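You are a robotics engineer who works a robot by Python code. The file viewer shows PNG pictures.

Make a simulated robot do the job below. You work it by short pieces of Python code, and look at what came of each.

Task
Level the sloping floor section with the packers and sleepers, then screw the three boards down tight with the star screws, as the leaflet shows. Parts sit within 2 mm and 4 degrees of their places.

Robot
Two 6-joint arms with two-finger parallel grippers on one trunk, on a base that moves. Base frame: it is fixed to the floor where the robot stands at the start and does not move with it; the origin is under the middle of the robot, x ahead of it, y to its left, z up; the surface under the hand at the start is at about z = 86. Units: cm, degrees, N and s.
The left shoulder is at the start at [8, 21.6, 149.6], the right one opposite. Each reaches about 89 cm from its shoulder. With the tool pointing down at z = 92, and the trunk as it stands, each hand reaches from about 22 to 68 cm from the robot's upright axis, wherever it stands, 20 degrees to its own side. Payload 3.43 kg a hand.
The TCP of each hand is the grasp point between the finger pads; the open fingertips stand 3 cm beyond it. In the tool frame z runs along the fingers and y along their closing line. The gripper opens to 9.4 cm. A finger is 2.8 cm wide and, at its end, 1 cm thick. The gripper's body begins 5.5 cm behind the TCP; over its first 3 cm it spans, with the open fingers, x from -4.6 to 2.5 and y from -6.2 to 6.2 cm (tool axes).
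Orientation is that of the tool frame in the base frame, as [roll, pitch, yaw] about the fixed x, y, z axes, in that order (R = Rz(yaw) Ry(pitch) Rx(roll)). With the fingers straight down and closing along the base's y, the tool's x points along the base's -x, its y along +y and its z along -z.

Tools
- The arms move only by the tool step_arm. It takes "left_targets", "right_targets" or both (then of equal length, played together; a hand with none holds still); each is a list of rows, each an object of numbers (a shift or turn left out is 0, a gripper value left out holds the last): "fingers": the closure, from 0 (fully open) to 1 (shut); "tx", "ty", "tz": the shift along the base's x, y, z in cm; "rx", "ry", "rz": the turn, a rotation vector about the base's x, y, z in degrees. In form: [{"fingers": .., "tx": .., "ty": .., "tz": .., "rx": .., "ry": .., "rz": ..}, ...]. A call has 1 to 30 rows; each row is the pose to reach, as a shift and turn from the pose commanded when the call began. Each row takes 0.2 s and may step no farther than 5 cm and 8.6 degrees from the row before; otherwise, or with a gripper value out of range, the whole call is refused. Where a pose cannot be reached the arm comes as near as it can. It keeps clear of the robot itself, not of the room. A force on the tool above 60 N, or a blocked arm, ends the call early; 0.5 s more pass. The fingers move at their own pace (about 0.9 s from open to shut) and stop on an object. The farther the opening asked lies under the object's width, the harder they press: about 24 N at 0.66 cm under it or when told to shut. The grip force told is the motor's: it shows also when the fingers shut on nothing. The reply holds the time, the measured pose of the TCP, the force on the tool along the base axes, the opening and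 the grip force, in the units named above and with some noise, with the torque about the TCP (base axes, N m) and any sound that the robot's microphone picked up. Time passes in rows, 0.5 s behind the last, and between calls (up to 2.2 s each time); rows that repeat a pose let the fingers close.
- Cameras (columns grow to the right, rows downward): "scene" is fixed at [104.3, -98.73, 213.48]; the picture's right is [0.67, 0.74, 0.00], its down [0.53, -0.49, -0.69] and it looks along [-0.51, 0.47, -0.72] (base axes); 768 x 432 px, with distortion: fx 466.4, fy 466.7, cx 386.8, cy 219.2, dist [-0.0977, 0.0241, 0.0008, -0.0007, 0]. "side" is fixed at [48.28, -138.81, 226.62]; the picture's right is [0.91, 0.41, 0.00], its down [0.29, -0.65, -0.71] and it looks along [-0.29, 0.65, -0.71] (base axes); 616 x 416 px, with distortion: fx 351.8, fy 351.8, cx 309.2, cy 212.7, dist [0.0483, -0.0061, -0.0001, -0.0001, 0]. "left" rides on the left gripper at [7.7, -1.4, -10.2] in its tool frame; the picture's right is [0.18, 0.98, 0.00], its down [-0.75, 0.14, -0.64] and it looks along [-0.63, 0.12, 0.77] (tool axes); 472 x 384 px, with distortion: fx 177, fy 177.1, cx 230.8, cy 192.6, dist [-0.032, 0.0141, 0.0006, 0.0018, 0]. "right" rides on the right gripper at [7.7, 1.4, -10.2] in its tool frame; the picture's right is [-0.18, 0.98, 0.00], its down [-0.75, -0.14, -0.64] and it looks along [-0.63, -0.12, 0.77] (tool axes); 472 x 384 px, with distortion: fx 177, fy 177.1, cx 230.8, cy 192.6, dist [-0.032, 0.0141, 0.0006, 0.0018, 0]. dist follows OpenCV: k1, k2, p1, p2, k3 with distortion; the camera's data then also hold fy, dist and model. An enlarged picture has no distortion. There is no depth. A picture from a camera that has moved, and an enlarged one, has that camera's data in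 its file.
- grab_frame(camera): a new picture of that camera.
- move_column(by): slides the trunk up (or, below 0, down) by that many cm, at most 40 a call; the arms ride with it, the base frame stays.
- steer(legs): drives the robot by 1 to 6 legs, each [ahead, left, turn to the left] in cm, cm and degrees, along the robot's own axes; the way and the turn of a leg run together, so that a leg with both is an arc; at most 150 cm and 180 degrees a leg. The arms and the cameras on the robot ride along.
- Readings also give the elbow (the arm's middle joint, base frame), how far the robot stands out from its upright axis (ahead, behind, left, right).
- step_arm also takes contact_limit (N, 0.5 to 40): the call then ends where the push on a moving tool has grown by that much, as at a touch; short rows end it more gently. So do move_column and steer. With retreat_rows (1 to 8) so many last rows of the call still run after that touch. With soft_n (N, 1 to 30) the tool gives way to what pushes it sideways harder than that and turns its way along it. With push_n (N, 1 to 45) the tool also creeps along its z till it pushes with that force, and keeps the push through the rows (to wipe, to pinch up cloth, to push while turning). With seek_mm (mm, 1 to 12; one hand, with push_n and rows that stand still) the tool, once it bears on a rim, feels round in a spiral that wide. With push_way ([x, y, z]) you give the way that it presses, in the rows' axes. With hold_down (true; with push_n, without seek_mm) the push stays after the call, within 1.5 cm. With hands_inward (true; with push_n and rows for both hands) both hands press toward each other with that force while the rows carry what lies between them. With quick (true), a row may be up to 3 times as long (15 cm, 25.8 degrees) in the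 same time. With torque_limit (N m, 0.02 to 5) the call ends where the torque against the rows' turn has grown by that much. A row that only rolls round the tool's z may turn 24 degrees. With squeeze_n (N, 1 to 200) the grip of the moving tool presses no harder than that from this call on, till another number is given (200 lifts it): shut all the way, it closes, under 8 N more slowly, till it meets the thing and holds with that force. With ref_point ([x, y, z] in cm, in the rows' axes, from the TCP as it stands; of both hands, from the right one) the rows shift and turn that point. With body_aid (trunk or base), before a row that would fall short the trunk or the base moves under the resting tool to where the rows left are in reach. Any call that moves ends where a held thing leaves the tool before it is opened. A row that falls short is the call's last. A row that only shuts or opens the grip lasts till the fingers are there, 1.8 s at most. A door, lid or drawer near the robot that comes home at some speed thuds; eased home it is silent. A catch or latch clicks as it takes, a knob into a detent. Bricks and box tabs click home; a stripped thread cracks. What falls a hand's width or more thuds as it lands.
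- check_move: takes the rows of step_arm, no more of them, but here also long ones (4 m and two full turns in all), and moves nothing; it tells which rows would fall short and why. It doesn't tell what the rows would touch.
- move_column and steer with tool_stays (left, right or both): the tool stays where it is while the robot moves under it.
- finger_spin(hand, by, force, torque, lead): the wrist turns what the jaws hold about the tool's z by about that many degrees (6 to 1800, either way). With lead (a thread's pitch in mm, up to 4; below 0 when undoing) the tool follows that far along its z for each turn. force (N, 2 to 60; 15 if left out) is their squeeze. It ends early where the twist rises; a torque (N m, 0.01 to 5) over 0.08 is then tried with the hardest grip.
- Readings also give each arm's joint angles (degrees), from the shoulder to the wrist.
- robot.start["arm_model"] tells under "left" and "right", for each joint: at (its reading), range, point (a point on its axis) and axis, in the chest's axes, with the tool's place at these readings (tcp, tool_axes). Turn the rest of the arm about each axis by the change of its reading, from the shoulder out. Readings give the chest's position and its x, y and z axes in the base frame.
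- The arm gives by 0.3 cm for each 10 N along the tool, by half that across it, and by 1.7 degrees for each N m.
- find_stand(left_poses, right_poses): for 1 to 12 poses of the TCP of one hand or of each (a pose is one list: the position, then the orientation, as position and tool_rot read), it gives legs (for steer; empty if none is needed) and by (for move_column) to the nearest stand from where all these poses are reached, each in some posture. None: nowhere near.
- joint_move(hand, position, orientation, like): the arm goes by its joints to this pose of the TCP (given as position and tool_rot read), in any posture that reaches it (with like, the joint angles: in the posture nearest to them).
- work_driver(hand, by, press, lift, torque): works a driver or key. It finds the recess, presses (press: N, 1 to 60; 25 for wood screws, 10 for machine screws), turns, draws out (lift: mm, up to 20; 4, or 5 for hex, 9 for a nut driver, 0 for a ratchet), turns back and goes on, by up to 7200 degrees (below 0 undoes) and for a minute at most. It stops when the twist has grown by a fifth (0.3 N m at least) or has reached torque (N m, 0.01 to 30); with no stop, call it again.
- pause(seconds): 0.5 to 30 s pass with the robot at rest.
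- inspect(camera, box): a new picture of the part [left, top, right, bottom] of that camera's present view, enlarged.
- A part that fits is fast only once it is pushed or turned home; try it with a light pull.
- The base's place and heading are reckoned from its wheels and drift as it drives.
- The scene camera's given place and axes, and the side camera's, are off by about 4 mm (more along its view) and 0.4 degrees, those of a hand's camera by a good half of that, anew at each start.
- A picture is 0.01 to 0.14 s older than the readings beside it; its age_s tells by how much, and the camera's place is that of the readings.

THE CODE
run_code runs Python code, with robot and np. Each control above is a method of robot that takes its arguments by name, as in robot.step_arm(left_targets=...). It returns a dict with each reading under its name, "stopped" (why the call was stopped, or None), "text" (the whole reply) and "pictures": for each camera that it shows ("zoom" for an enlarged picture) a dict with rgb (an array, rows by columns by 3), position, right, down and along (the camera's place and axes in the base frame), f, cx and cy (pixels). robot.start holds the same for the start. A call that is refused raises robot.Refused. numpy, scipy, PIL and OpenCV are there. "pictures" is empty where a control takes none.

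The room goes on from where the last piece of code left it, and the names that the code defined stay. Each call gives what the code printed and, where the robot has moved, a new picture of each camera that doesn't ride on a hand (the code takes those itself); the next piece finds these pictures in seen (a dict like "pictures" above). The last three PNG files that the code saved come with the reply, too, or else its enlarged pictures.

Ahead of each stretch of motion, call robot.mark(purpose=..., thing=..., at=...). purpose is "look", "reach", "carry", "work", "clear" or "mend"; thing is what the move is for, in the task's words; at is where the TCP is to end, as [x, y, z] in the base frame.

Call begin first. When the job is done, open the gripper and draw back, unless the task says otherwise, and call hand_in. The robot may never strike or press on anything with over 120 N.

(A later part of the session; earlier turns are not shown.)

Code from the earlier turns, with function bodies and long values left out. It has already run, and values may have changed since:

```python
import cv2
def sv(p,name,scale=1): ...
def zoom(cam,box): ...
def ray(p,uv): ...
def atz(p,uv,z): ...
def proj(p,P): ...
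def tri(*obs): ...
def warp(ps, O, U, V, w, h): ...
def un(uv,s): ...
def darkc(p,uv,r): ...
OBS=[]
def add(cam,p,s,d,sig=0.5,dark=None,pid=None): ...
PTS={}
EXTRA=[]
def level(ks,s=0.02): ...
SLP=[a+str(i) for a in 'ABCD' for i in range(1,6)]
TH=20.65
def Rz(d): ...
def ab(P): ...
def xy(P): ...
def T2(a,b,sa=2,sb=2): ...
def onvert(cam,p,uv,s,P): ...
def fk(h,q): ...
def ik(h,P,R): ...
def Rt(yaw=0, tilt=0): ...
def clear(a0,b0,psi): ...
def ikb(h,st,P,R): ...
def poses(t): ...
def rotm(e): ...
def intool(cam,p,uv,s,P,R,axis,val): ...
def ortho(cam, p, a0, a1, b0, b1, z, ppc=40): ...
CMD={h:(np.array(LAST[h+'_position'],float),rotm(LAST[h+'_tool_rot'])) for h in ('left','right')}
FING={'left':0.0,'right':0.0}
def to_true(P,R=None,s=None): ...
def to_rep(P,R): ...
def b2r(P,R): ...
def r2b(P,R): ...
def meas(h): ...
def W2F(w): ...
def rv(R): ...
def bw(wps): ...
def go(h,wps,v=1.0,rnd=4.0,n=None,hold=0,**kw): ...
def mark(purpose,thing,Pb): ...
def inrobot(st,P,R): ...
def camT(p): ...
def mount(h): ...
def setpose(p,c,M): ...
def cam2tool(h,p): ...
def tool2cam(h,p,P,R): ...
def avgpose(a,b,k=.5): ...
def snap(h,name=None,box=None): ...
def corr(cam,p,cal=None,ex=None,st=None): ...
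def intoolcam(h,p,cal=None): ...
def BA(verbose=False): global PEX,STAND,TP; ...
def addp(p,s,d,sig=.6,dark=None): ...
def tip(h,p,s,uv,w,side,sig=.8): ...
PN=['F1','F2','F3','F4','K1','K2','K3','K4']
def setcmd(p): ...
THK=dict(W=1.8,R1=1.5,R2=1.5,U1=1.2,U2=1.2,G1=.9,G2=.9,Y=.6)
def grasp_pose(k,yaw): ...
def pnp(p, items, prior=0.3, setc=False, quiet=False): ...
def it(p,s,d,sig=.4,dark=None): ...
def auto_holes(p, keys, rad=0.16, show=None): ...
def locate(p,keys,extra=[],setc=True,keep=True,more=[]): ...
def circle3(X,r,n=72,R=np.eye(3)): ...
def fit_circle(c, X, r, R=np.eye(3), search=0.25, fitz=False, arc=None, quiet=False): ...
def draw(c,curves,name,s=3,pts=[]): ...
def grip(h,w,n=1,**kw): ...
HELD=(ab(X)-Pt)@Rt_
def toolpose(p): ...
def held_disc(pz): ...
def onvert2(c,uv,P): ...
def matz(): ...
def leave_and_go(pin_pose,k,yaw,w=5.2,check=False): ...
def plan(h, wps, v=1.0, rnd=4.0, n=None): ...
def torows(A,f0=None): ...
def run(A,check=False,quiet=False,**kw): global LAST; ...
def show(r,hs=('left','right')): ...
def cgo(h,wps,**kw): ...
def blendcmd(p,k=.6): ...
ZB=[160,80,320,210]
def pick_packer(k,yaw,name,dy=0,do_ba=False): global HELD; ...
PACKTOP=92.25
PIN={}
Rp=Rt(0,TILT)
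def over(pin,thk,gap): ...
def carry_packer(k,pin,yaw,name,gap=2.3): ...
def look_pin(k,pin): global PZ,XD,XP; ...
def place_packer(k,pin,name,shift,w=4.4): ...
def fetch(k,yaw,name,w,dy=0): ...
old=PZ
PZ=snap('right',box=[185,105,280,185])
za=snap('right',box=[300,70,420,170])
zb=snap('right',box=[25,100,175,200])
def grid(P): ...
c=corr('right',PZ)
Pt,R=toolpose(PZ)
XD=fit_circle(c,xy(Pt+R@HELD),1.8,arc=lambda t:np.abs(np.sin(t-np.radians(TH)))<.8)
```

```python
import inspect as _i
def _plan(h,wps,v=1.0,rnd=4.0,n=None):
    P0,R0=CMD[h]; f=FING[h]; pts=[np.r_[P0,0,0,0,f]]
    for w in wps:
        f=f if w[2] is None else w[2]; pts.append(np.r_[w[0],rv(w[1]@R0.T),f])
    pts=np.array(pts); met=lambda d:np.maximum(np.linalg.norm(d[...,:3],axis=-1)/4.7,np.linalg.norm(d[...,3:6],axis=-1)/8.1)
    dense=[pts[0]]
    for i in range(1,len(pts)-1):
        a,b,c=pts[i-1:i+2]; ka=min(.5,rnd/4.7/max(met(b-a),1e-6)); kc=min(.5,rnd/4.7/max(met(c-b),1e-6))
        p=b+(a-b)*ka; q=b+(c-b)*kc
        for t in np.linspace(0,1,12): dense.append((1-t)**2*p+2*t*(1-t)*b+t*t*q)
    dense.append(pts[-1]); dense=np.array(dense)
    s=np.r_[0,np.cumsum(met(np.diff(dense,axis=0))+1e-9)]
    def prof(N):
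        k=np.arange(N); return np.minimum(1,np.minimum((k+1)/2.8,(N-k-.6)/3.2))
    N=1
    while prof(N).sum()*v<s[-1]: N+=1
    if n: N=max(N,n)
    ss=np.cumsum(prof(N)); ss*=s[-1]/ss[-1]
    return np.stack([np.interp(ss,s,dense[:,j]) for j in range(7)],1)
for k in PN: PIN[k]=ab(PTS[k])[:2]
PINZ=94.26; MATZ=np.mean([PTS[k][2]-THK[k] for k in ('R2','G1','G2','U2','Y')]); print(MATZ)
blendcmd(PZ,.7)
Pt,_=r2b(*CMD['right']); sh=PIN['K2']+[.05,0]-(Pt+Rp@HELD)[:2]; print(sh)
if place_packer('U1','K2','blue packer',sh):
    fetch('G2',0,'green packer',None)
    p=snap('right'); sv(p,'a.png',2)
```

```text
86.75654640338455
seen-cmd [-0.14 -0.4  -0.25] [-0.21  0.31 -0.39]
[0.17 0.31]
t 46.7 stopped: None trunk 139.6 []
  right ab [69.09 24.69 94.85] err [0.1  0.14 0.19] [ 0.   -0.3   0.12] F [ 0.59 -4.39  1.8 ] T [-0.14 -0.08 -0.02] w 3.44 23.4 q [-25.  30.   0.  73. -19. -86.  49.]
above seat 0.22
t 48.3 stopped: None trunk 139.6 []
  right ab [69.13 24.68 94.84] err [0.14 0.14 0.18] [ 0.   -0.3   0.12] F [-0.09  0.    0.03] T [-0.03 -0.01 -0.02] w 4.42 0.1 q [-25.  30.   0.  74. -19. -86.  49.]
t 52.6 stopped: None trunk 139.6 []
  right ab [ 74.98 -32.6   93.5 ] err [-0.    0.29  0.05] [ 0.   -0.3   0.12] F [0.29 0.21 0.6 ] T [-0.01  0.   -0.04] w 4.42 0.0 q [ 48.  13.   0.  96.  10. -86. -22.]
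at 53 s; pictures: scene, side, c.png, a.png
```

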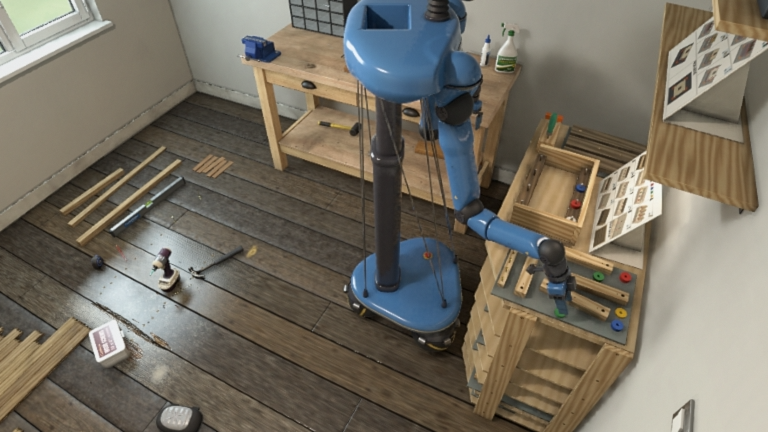

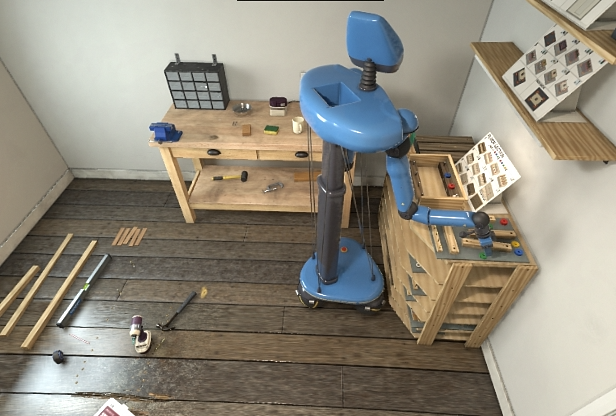

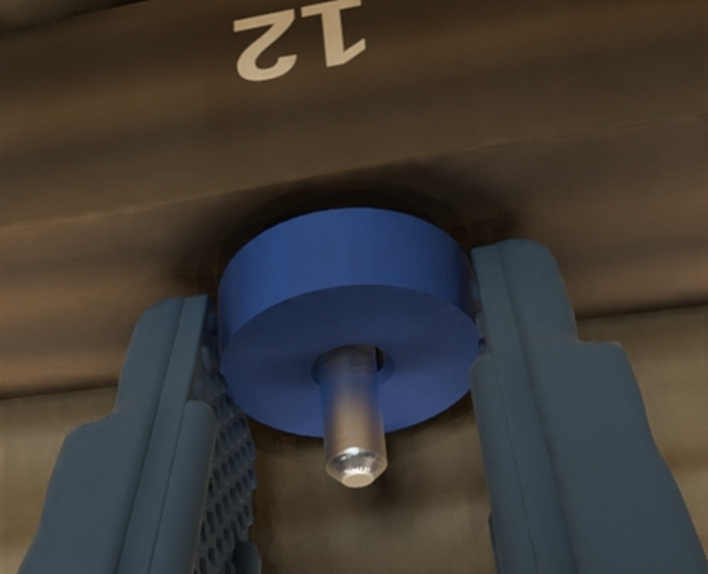

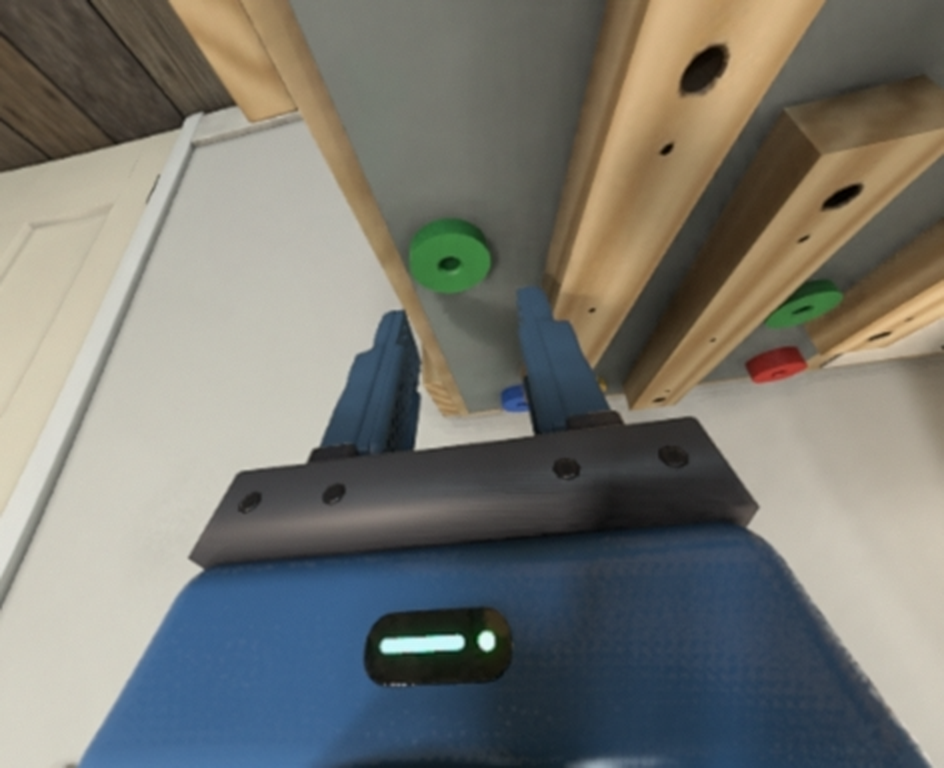

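```python
def fit_pin(c,X0,span=.5):
    # search the pin's bright chamfer, then refine
    im=cv2.GaussianBlur(c['rgb'].astype(np.float32),(0,0),1.0); blue=im[...,2]/(im.sum(2)+1); best=None
    t=np.linspace(0,2*np.pi,48,endpoint=False); U=np.stack([np.cos(t),np.sin(t),0*t],1)
    for da in np.arange(-span,span+.01,.025):
        for db in np.arange(-span,span+.01,.025):
            X=X0+xy([da,db,0]); q=proj(c,np.vstack([X+U*.33,X+U*.46])).astype(np.float32)
            v=cv2.remap(blue,q[:,0:1],q[:,1:2],cv2.INTER_LINEAR).ravel(); s=np.clip(v[:48]-v[48:],-.03,.05).mean()
            if best is None or s>best[0]: best=(s,X)
    return fit_circle(c,best[1],.39,search=.08)
def look_pin(k,pin):
    global PZ,XD,XP
    p=snap('right'); PZ=snap('right',box=[185,105,280,185]); sv(p,'a.png',2)
    c=corr('right',PZ); Pt,R=toolpose(PZ)
    XD=fit_circle(c,xy(Pt+R@HELD),1.8,arc=lambda t:np.abs(np.sin(t-np.radians(TH)))<.8)
    XP=fit_pin(c,xy([*PIN[pin],PINZ-.19]))
    print('disc',ab(XD),'in hand',(ab(XD)-Pt)@R-HELD,'pin',ab(XP),'map',PIN[pin],'shift',(ab(XP)-ab(XD))[:2],'tool-cmd',Pt-r2b(*CMD['right'])[0])
    Z=np.array([0,0,1.])
    draw(c,[(circle3(XD,1.8),(0,255,0)),(circle3(XD-THK[k]*Z,1.8),(0,160,0)),(circle3(XD,.55),(0,255,0)),(circle3(XP,.39),(255,255,0)),(circle3(XP+.19*Z,.2),(255,0,255)),(circle3(XP*[1,1,0]+(PACKTOP-THK[k])*Z,.39),(255,255,0))],'b.png',2)
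def pick_packer(k,yaw,name,dy=0,kb=.4):
    global HELD
    p=snap('right'); pz=snap('right',box=ZB)
    locate(p,SLP,more=[pz],setc=False,keep=False)
    c=corr('right',pz); X=fit_circle(c,PTS[k],1.8); print(k,'map',ab(PTS[k]),'seen',ab(X))
    assert np.linalg.norm(X-PTS[k])<.25
    blendcmd(p,kb)
    Pg,Rg=grasp_pose(k,yaw); Pg=Pg+[0,dy,0]; mark('reach',name,Pg)
    r=go('right',[(Pg,Rg)],v=.3,contact_limit=4)
    if r['stopped']: return False
    r=grip('right',2.8)
    p=snap('right'); pz=snap('right',box=ZB); sv(pz,'c.png',1.5)
    locate(p,SLP,more=[pz],setc=False,keep=False); Pt,R=toolpose(pz); blendcmd(p,.6)
    X=fit_circle(corr('right',pz),PTS[k],1.8,search=.3,arc=lambda t:np.abs(np.sin(t-np.radians(TH+yaw)))<.8)
    HELD=(ab(X)-Pt)@R; print('HELD',HELD,'offset',ab(X)-Pt)
    return 3.2<r['right_grip_width']<3.7
if pick_packer('G2',0,'green packer',kb=.6): carry_packer('G2','K1',0,'green packer')
```

```text
found ['B5', 'C1', 'C2', 'C5', 'D1', 'D2', 'D3', 'D3']
pnp ex [-0.12 -0.03 -0.06  0.07  0.08 -0.06] sd [0.02 0.02 0.02 0.1  0.11 0.06] n 8 maxres 1.3 tool ab [ 74.91 -32.54  93.43]
circle inliers 83 of 90
G2 map [ 75.49 -32.89  87.67] seen [ 75.58 -32.9   87.67]
seen-cmd [-0.08  0.35 -0.02] [ 0.13 -0.17  0.02]
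t 54.5 stopped: None trunk 139.6 []
  right ab [ 75.18 -33.05  90.14] err [ 0.2  -0.16 -0.11] [ 0.   -0.3   0.12] F [ 0.04  0.09 -0.9 ] T [-0.01  0.   -0.02] w 4.42 0.1 q [ 49.  12.   0.  92.  10. -80. -23.]
t 55.2 stopped: None trunk 139.6 []
  right ab [ 75.19 -33.05  90.12] err [ 0.21 -0.16 -0.13] [ 0.   -0.3   0.12] F [0.2  0.04 0.21] T [-0.01  0.04  0.  ] w 3.51 15.7 q [ 49.  12.   0.  91.  10. -80. -23.]
found ['C2', 'D1', 'D2', 'D3', 'D3']
pnp ex [-0.17 -0.05  0.05  0.    0.19 -0.01] sd [0.01 0.02 0.02 0.11 0.11 0.07] n 5 maxres 1.6 tool ab [ 75.   -32.98  90.25]
seen-cmd [ 0.02 -0.1   0.  ] [ 0.11 -0.07  0.07]
circle inliers 51 of 54
HELD [ 0.55 -0.02  2.59] offset [ 0.6  -0.01 -2.58]
t 59.6 stopped: None trunk 139.6 []
  right ab [ 69.43  34.59 100.23] err [0.11 0.07 0.19] [-0.09 -0.3  -0.02] F [-0.69  0.15  0.1 ] T [0.01 0.02 0.01] w 3.48 24.0 q [-31.  47.   0.  52. -21. -84.  56.]
circle inliers 51 of 54
circle inliers 83 of 90
disc [70.14 34.6  97.62] in hand [-0.01 -0.    0.01] pin [69.97 34.6  94.07] map [69.92 34.51] shift [-0.17  0.01] tool-cmd [0.2  0.1  0.16]
at 60 s; pictures: scene, side, c.png, a.png, b.png
```

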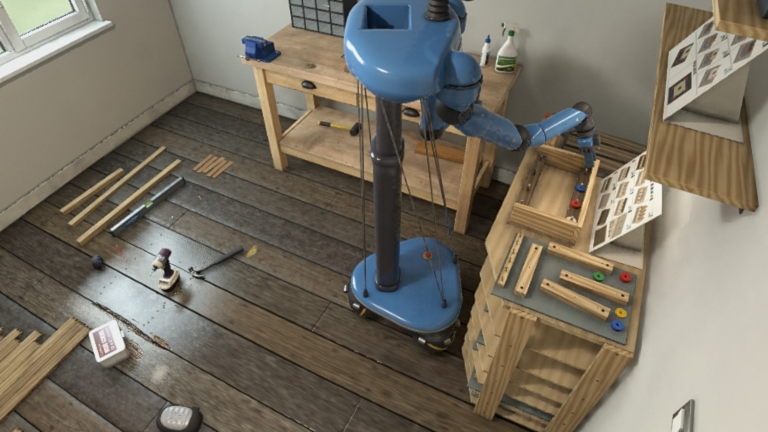

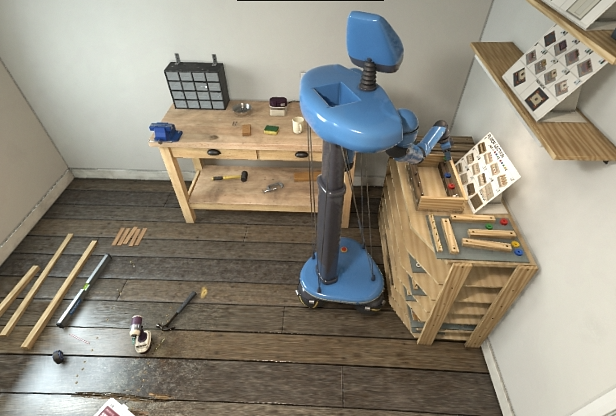

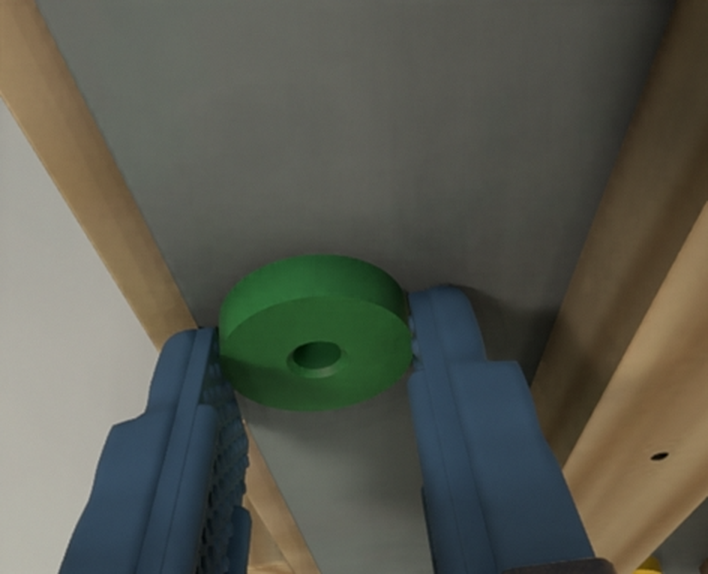

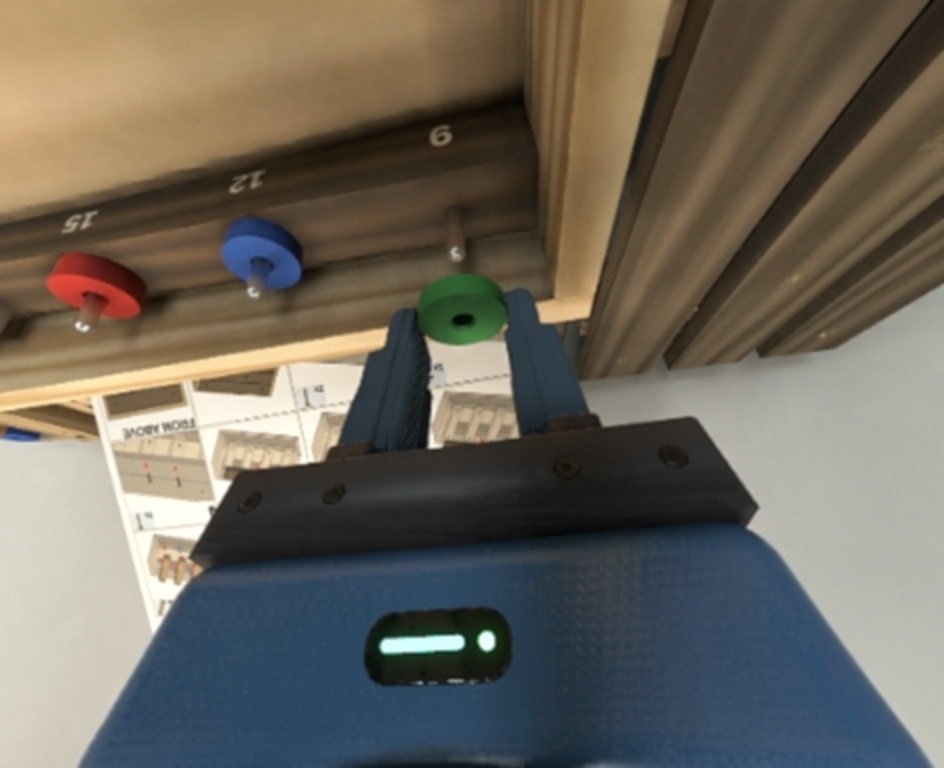

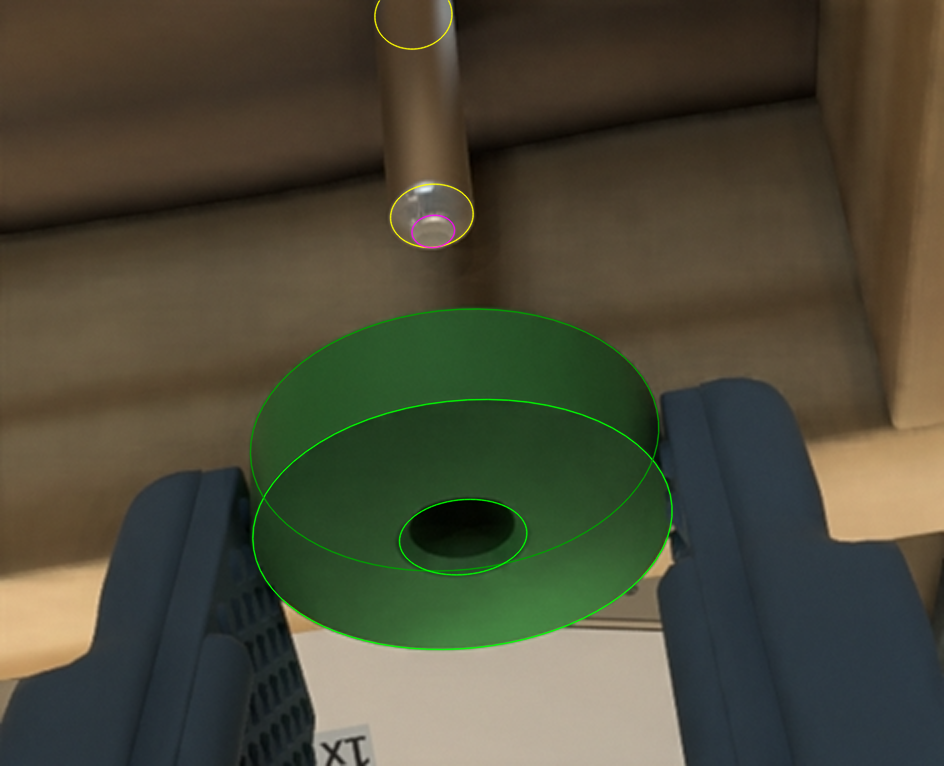

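```python
BZ1=snap('right','BZ1',[290,40,472,200])
def place_packer(k,pin,name,shift,w=4.4):
    Pt,R=r2b(*CMD['right'])
    P1=Pt+[shift[0],shift[1],-1.0]; P2=P1.copy(); P2[2]=PACKTOP+.02-(Rp@HELD)[2]
    mark('carry',name,P2)
    r=cgo('right',[(P1,Rp),(P2,Rp)],v=.3,rnd=.5,contact_limit=8)
    pz=snap('right',box=[185,105,280,200]); sv(pz,'c.png',1.5)
    z=toolpose(pz)[0][2]; print('above seat',round(z-P2[2],2))
    if z-P2[2]>.35: return False
    mark('clear',name,P2+[0,0,6]); grip('right',w); return True
if place_packer('G2','K1','green packer',(-.07,0)):
    Pt,_=r2b(*CMD['right']); Pg,Rg=grasp_pose('R2',0)
    mark('reach','red packer',Pg)
    cgo('right',[([Pt[0]-.3,Pt[1],100.6],Rp),([73,3,100.7],Rp),([79,-8.5,100.2],Rp),(Pg+[-2,0,5.5],Rg),(Pg+[0,0,3.2],Rg)],v=.9,rnd=3)
    p=snap('right'); sv(p,'a.png',2)
```

```text
t 62.6 stopped: None trunk 139.6 []
  right ab [69.18 34.74 94.99] err [-0.07  0.22  0.14] [-0.18 -0.4  -0.07] F [ 2.98 -1.44  0.1 ] T [-0.03 -0.06  0.  ] w 3.48 23.8 q [-31.  48.   0.  41. -22. -75.  59.]
above seat 0.12
t 63.9 stopped: None trunk 139.6 []
  right ab [69.23 34.71 94.91] err [-0.02  0.19  0.06] [0.09 0.1  0.06] F [ 0.31 -0.76 -0.09] T [ 0.01 -0.    0.  ] w 4.38 0.0 q [-31.  48.   0.  41. -21. -75.  59.]
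t 68.0 stopped: None trunk 139.6 []
  right ab [92.35 -9.45 93.95] err [ 0.12 -0.17  0.33] [0.09 0.1  0.06] F [ 0.54  0.01 -0.3 ] T [ 0.03 -0.01  0.01] w 4.38 0.1 q [ 19.  38.   0.  57.  -3. -70.   7.]
at 68 s; pictures: scene, side, c.png, a.png
```

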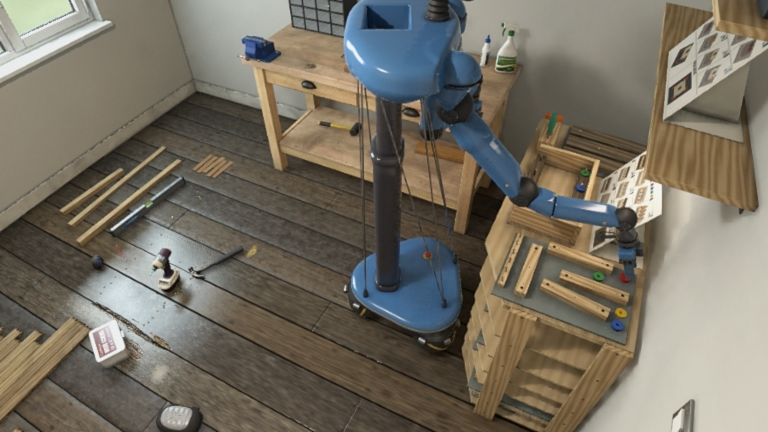

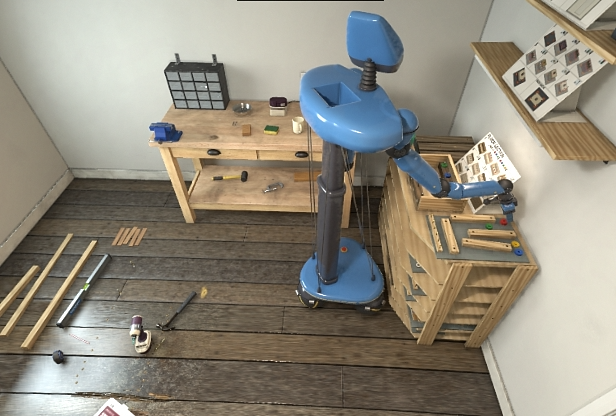

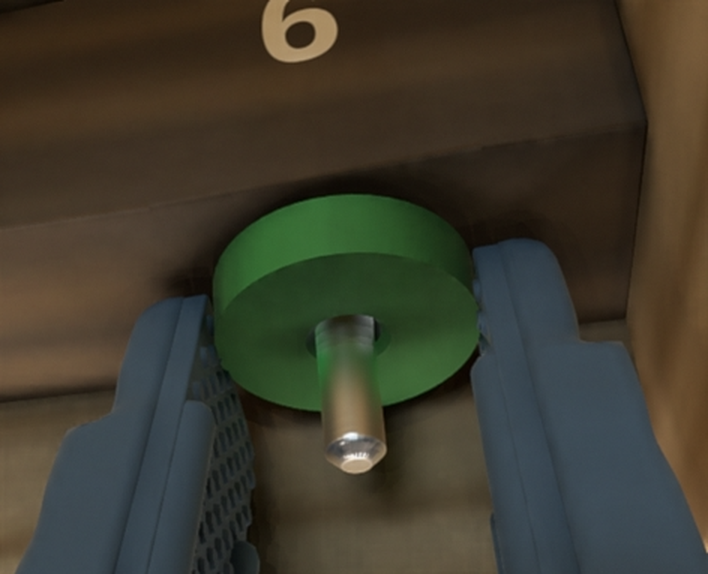

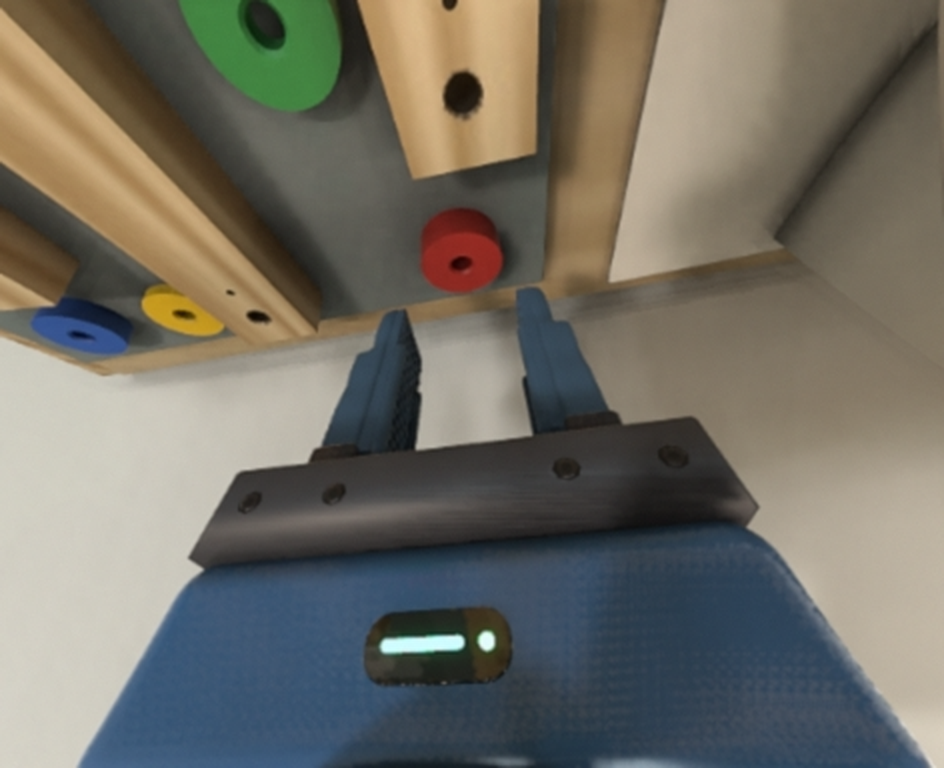

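```python
def carry_via(k,pin,name,via,gap=2.3,R0_=None):
    Pt,R=r2b(*CMD['right']); Pa=over(pin,THK[k],gap)
    wps=[(Pt+[0,0,4.8],R)]+via+[(Pa,Rp)]
    mark('carry',name,over(pin,THK[k],PACKTOP-THK[k]-PINZ))
    r=cgo('right',wps,v=.9,rnd=3)
    return look_pin(k,pin)
if pick_packer('R2',0,'red packer'): carry_via('R2','F4','red packer',[([80,-9.3,99.5],Rp),([66,-5.5,100.7],Rp)])
```

```text
found ['B5', 'C4', 'C5']
pnp ex [-0.01 -0.07  0.08  0.01  0.02 -0.09] sd [0.03 0.02 0.04 0.14 0.15 0.11] n 3 maxres 0.5 tool ab [92.36 -9.46 94.01]
circle inliers 82 of 90
R2 map [92.93 -9.28 88.26] seen [93.08 -9.3  88.26]
seen-cmd [ 0.14 -0.18  0.39] [ 0.04  0.12 -0.03]
t 69.7 stopped: None trunk 139.6 []
  right ab [92.13 -9.05 90.58] err [-0.1   0.22  0.16] [0.09 0.1  0.06] F [-0.37  0.14  0.7 ] T [0.   0.01 0.03] w 4.38 0.1 q [ 18.  39.   0.  50.  -3. -64.   8.]
t 70.8 stopped: None trunk 139.6 []
  right ab [92.17 -9.05 90.6 ] err [-0.05  0.23  0.18] [0.09 0.1  0.06] F [ 0.1   0.33 -0.01] T [0. 0. 0.] w 3.35 19.0 q [ 18.  39.   0.  50.  -3. -64.   8.]
found ['B4', 'B5', 'C4', 'C5']
pnp ex [-0.01 -0.1   0.01  0.05  0.03 -0.04] sd [0.02 0.01 0.03 0.14 0.14 0.08] n 4 maxres 1.3 tool ab [92.13 -9.1  90.5 ]
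seen-cmd [-0.1   0.18  0.09] [0.06 0.17 0.  ]
circle inliers 46 of 54
HELD [ 0.05 -0.02  2.45] offset [ 0.99 -0.02 -2.24]
t 74.4 stopped: None trunk 139.6 []
  right ab [ 50.19   4.95 100.57] err [0.01 0.38 0.27] [ 0.   -0.2   0.02] F [ 1.95 -0.2  -0.3 ] T [-0.01  0.    0.  ] w 3.35 18.7 q [ -29.   -9.    0.  136.  -22. -110.   44.]
circle inliers 27 of 54
circle inliers 81 of 90
disc [51.21  4.91 98.34] in hand [ 0.01 -0.01 -0.  ] pin [51.22  4.58 94.07] map [51.18  4.55] shift [ 0.01 -0.33] tool-cmd [0.02 0.37 0.27]
at 74 s; pictures: scene, side, c.png, a.png, b.png
```

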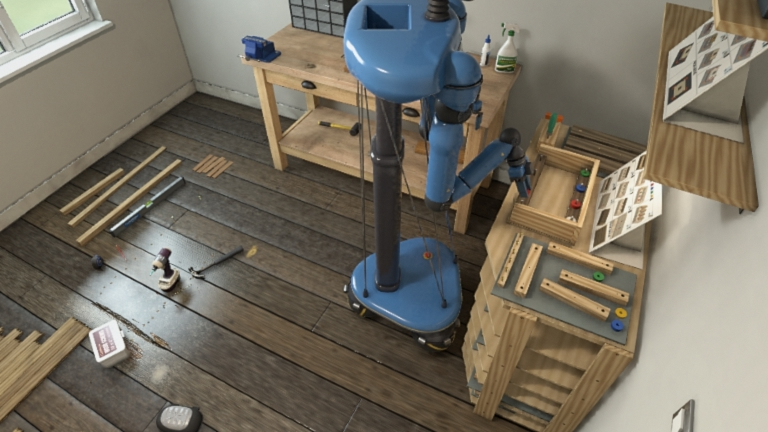

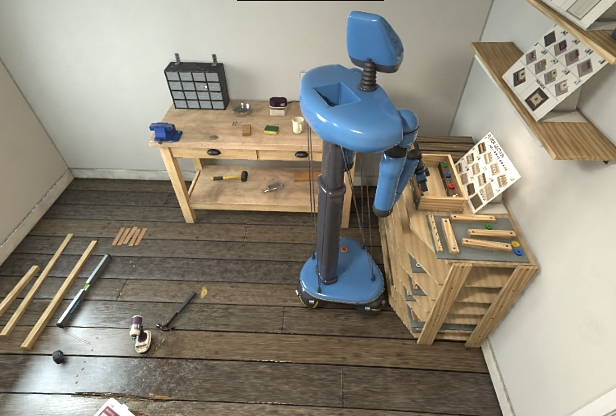

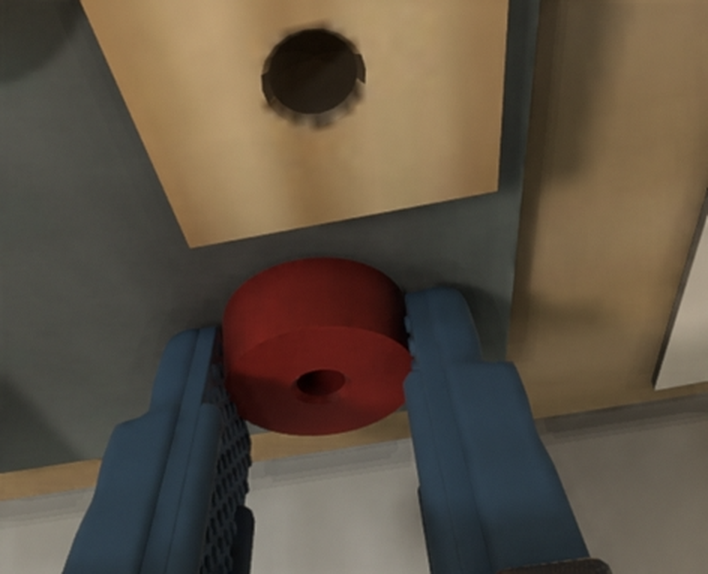

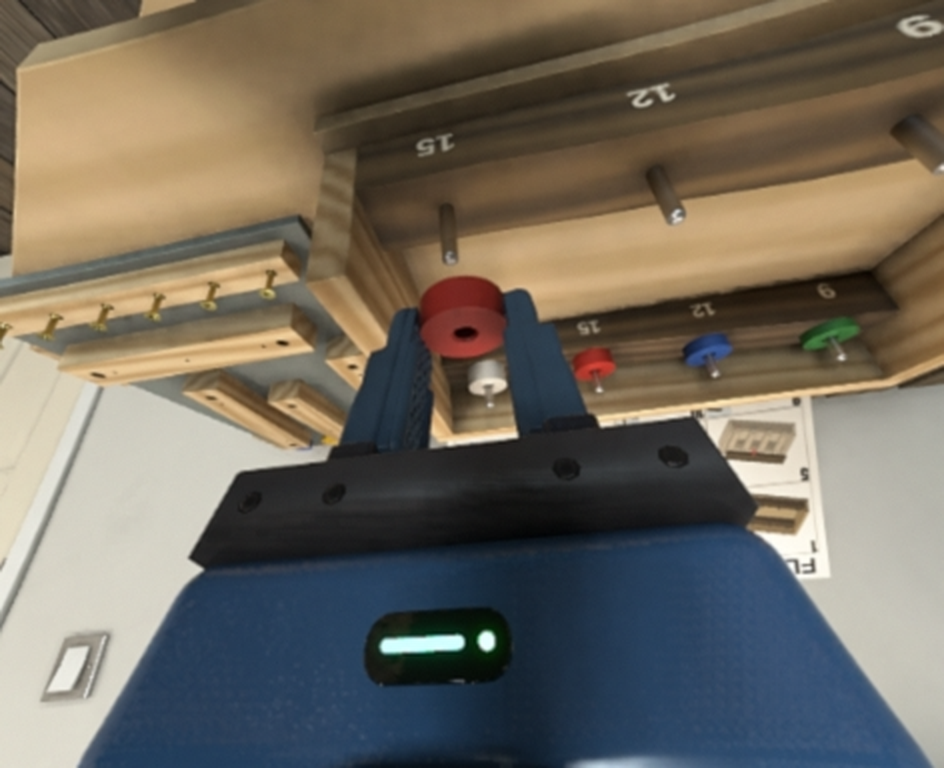

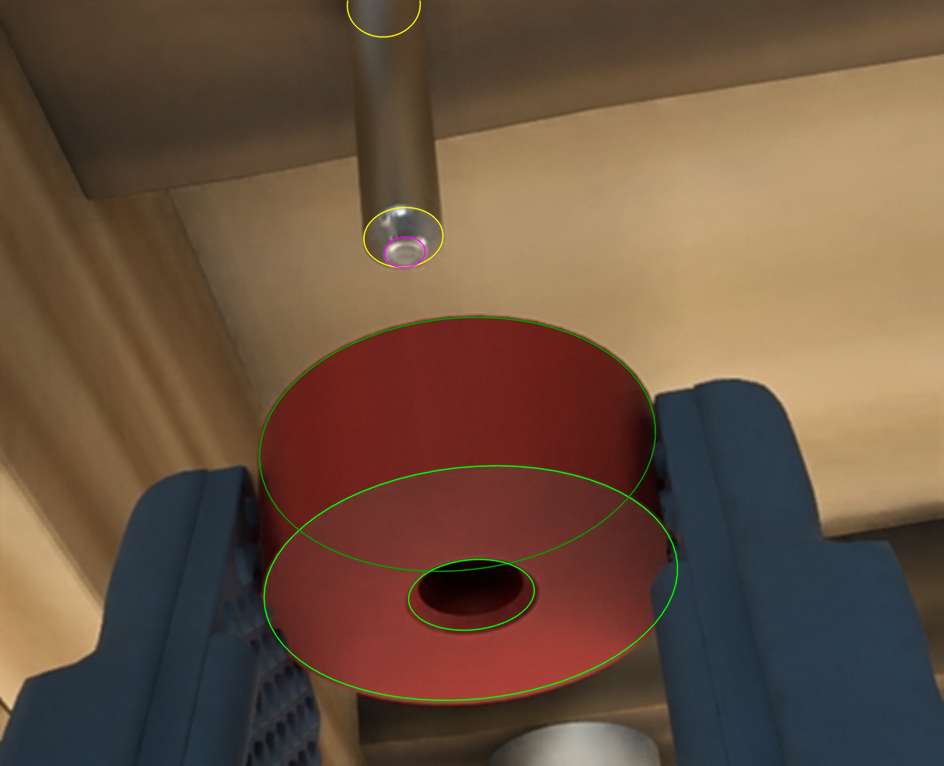

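```python
def refit_held():
    global HELD,XD
    c=corr('right',PZ); Pt,R=toolpose(PZ)
    XD=fit_circle(c,XD,1.8,search=.15,fitz=True,arc=lambda t:np.abs(np.sin(t-np.radians(TH)))<.93)
    H=(ab(XD)-Pt)@R; print('refit',ab(XD),H-HELD,'shift',(ab(XP)-ab(XD))[:2]); HELD=H
refit_held()
sh=(ab(XP)-ab(XD))[:2]; sh=np.array([sh[0]+.03,-.24])
CMD['right']=(CMD['right'][0]+[0,0,.1],CMD['right'][1])
print(ab(PTS['U2']),ab(PTS['Y']),ab(PTS['D5']),ab(PTS['D1']))
if place_packer('R2','F4','red packer',sh):
    Pt,_=r2b(*CMD['right']); Pg,Rg=grasp_pose('U2',0); print(Pg)
    mark('reach','blue packer',Pg)
    cgo('right',[([Pt[0],Pt[1],100.4],Rp),([63,-6,100.5],Rp),(Pg+[-4,3,5.5],Rg),(Pg+[0,0,3.3],Rg)],v=.9,rnd=3)
    p=snap('right'); sv(p,'a.png',2); pz=snap('right',box=ZB); sv(pz,'b.png',2)
```

```text
circle inliers 66 of 68
refit [50.97  4.94 98.52] [ 0.14  0.02 -0.27] shift [ 0.24 -0.36]
[ 93.11 -29.97  87.95] [ 93.63 -24.4   87.35] [ 87.67 -27.78  89.33] [ 69.05 -25.48  89.33]
t 76.5 stopped: stopped in row 4 (right hand): the force on the tool changed by as much as was asked; the commanded pose now lies on the row's line, as far along as the tool got trunk 139.63 ["stopped in row 4 (right hand): the force on the tool changed by as much as was asked; the commanded pose now lies on the row's line, as far along as the tool got"]
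  right ab [50.48  4.51 97.54] err [0. 0. 0.] [0. 0. 0.] F [-3.32  1.68 -0.7 ] T [0.04 0.09 0.  ] w 3.34 18.6 q [ -28.  -12.    0.  132.  -20. -104.   46.]
above seat 3.21
at 77 s; pictures: scene, side, c.png
```

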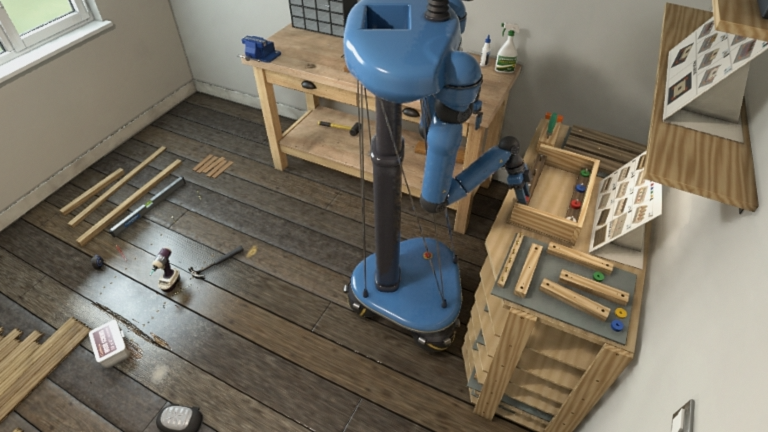

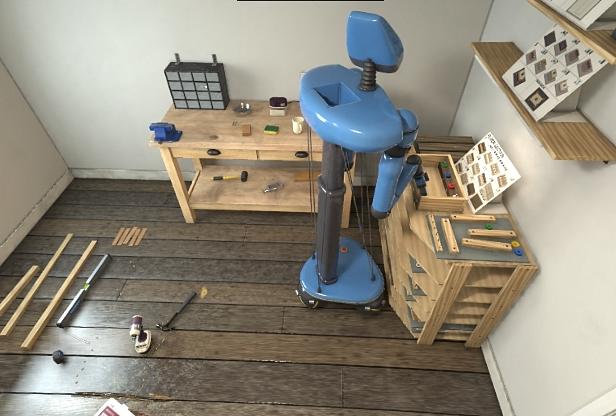

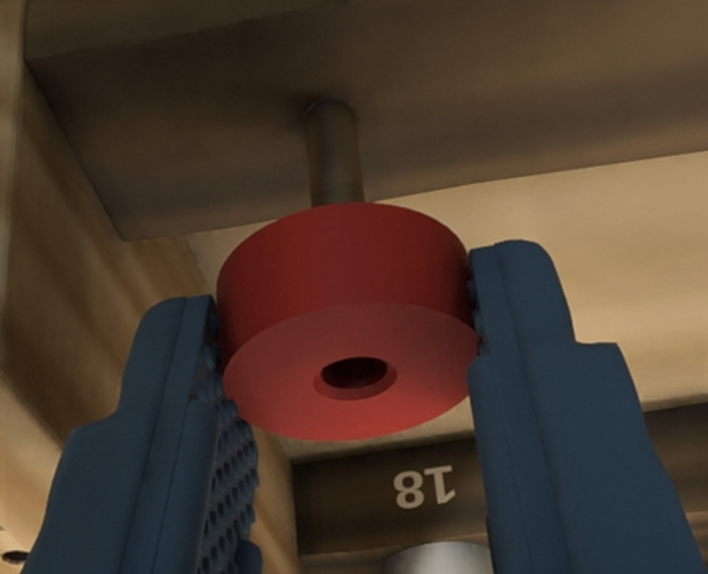

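```python
def after_stop(h,aim,R):
    P,_=r2b(*meas(h)); CMD[h]=b2r([aim[0],aim[1],P[2]],R)
aim=np.array([50.18+sh[0],4.57+sh[1]]); print(aim); after_stop('right',aim,Rp)
Pt,_=r2b(*CMD['right']); P2=np.array([aim[0]-.14,aim[1]+.09,PACKTOP+.05-(Rp@HELD)[2]])
mark('carry','red packer',P2)
r=go('right',[([P2[0],P2[1],Pt[2]-.3],Rp),(P2,Rp)],v=.3,rnd=.3,contact_limit=10)
pz=snap('right',box=[185,105,280,200]); sv(pz,'c.png',1.5); print(toolpose(pz)[0],P2)
```

```text
[50.45  4.33]
t 78.3 stopped: None trunk 139.61 []
  right ab [50.26  4.46 94.41] err [-0.06  0.04  0.05] [ 0.18 -0.5   0.  ] F [2.34 0.83 2.1 ] T [ 0.02 -0.14 -0.01] w 3.34 17.8 q [-29. -14.   0. 128. -21. -98.  49.]
[50.34  4.5  94.39] [50.31  4.42 94.36]
at 78 s; pictures: scene, side, c.png
```

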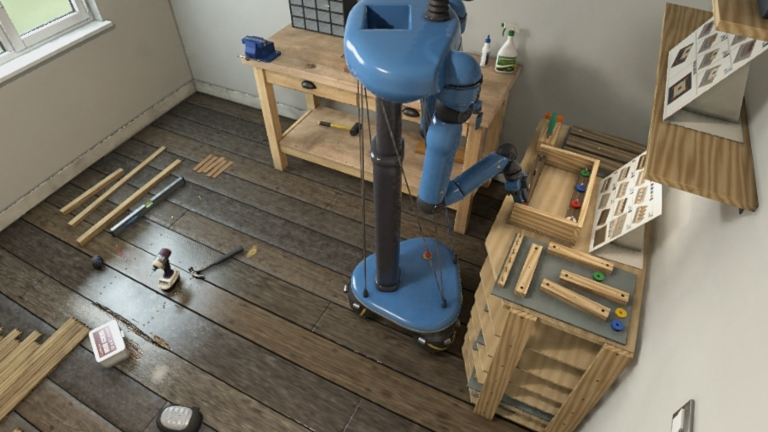

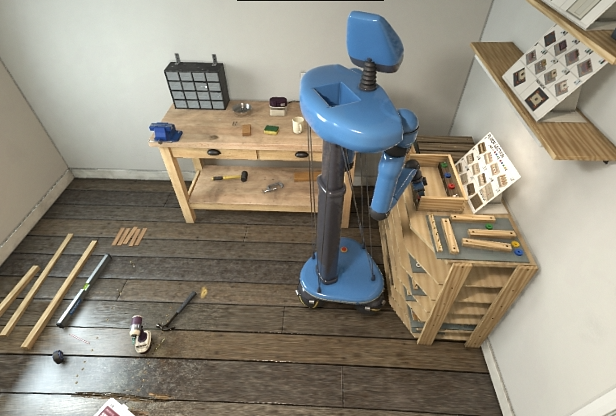

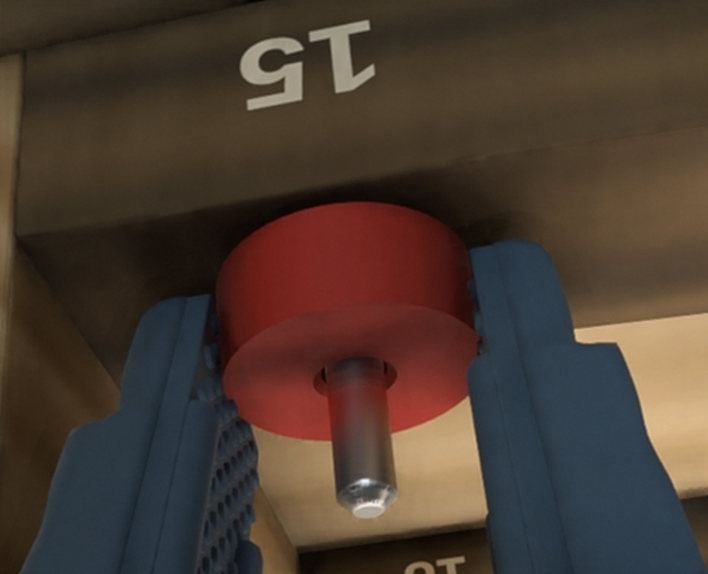

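```python
blendcmd(pz,.8)
mark('clear','red packer',P2+[0,0,6]); grip('right',4.4)
Pt,_=r2b(*CMD['right']); Pg,Rg=grasp_pose('U2',0); print(Pg)
mark('reach','blue packer',Pg)
cgo('right',[([Pt[0],Pt[1],100.4],Rp),([63,-6,100.5],Rp),(Pg+[-4,3,5.5],Rg),(Pg+[0,0,3.3],Rg)],v=.9,rnd=3)
p=snap('right'); sv(p,'a.png',2); print(go('right',[(Pg,Rg)],check=True))
```

```text
seen-cmd [0.03 0.08 0.03] [ 0.31 -0.37 -0.03]
t 79.2 stopped: None trunk 139.61 []
  right ab [50.3   4.38 94.25] err [-0.04 -0.11 -0.13] [-0.21  0.37  0.  ] F [0.83 0.32 0.55] T [0.   0.03 0.02] w 4.37 0.1 q [-29. -14.   0. 128. -20. -98.  48.]
[ 92.51 -29.97  90.32]
t 83.6 stopped: None trunk 139.61 []
  right ab [ 92.55 -30.14  93.52] err [ 0.04 -0.17 -0.1 ] [-0.18  0.5   0.14] F [-0.39 -1.03 -0.4 ] T [ 0.03 -0.    0.  ] w 4.37 0.0 q [ 39.  42.   0.  49.   6. -67. -15.]
True
at 84 s; pictures: scene, side, a.png
```

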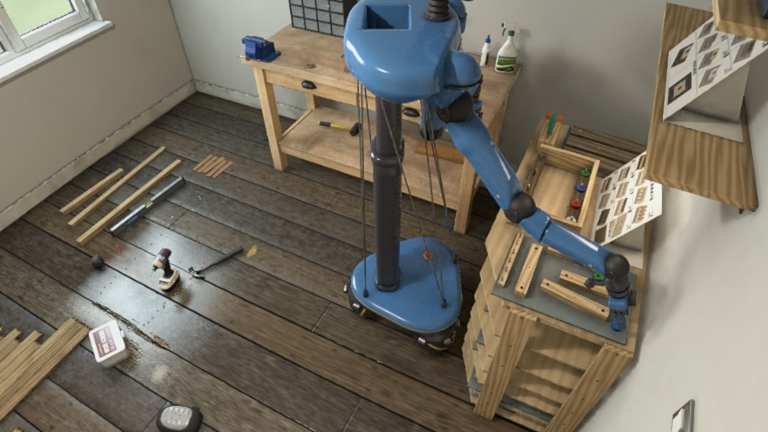

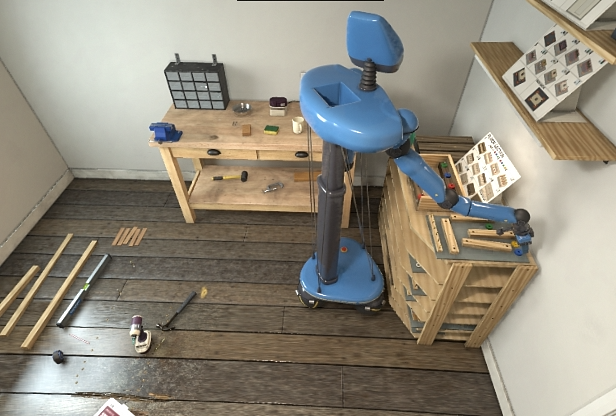

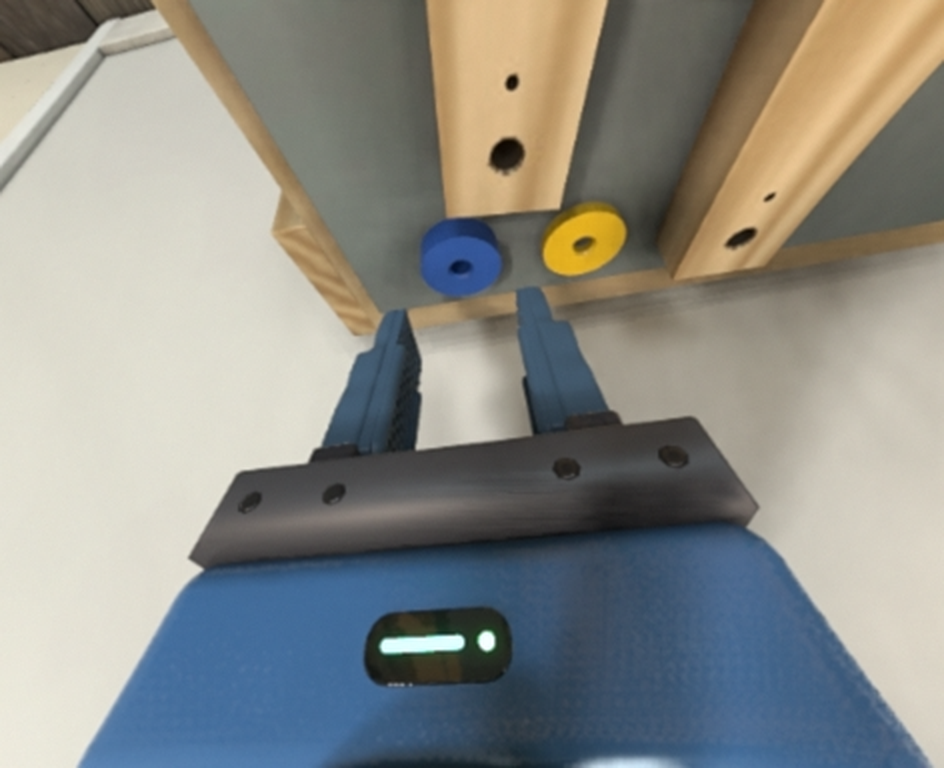

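```python
MATZ=86.83
OBS[:]=[o for o in OBS if o[2] not in THK]
for k in ('U2','Y','G1'): PTS[k]=np.array([*PTS[k][:2],MATZ+THK[k]])
if pick_packer('U2',0,'blue packer',kb=.25): carry_via('U2','F3','blue packer',[([82,-19,98],Rp),([68,-5,100.7],Rp)])
refit_held()
```

```text
found ['C4', 'C5', 'D4', 'D5']
pnp ex [-0.14  0.04  0.04  0.02 -0.   -0.05] sd [0.02 0.02 0.04 0.14 0.15 0.08] n 4 maxres 0.7 tool ab [ 92.44 -30.06  93.59]
circle inliers 86 of 90
U2 map [ 93.11 -29.97  88.03] seen [ 93.15 -29.98  88.03]
seen-cmd [-0.07 -0.09 -0.03] [-0.33  0.37  0.1 ]
t 85.3 stopped: None trunk 139.61 []
  right ab [ 92.57 -29.93  90.22] err [ 0.06  0.05 -0.17] [-0.18  0.5   0.14] F [ 0.5  -0.08  1.2 ] T [ 0.02 -0.03  0.02] w 4.37 0.1 q [ 39.  44.   0.  40.   6. -60. -16.]
t 86.4 stopped: None trunk 139.61 []
  right ab [ 92.57 -29.91  90.23] err [ 0.06  0.07 -0.16] [-0.45  0.2   0.21] F [-0.37 -0.12  0.67] T [ 0.01 -0.   -0.02] w 3.31 18.8 q [ 39.  44.   0.  40.   6. -60. -16.]
found ['C4', 'C5', 'D4', 'D5', 'D5']
pnp ex [-0.1  -0.05  0.01 -0.09 -0.05 -0.06] sd [0.02 0.02 0.03 0.13 0.15 0.09] n 5 maxres 1.5 tool ab [ 92.52 -29.87  90.28]
seen-cmd [ 0.01  0.11 -0.11] [-0.62 -0.05  0.17]
circle inliers 44 of 54
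HELD [ 0.29 -0.01  2.34] offset [ 0.73 -0.04 -2.25]
t 90.7 stopped: None trunk 139.61 []
  right ab [50.58 14.71 99.92] err [ 0.13  0.16 -0.08] [ 0.36 -0.1  -0.01] F [-0.74 -0.26 -0.3 ] T [-0.    0.02 -0.01] w 3.31 18.5 q [ -38.    3.    0.  121.  -24. -110.   53.]
circle inliers 38 of 54
circle inliers 84 of 90
disc [51.28 14.74 97.62] in hand [-0.   -0.01  0.  ] pin [51.32 14.57 94.07] map [51.18 14.53] shift [ 0.04 -0.17] tool-cmd [ 0.09  0.2  -0.14]
circle inliers 67 of 68
refit [51.15 14.76 97.72] [ 0.07  0.01 -0.14] shift [ 0.17 -0.19]
at 91 s; pictures: scene, side, c.png, a.png, b.png
```

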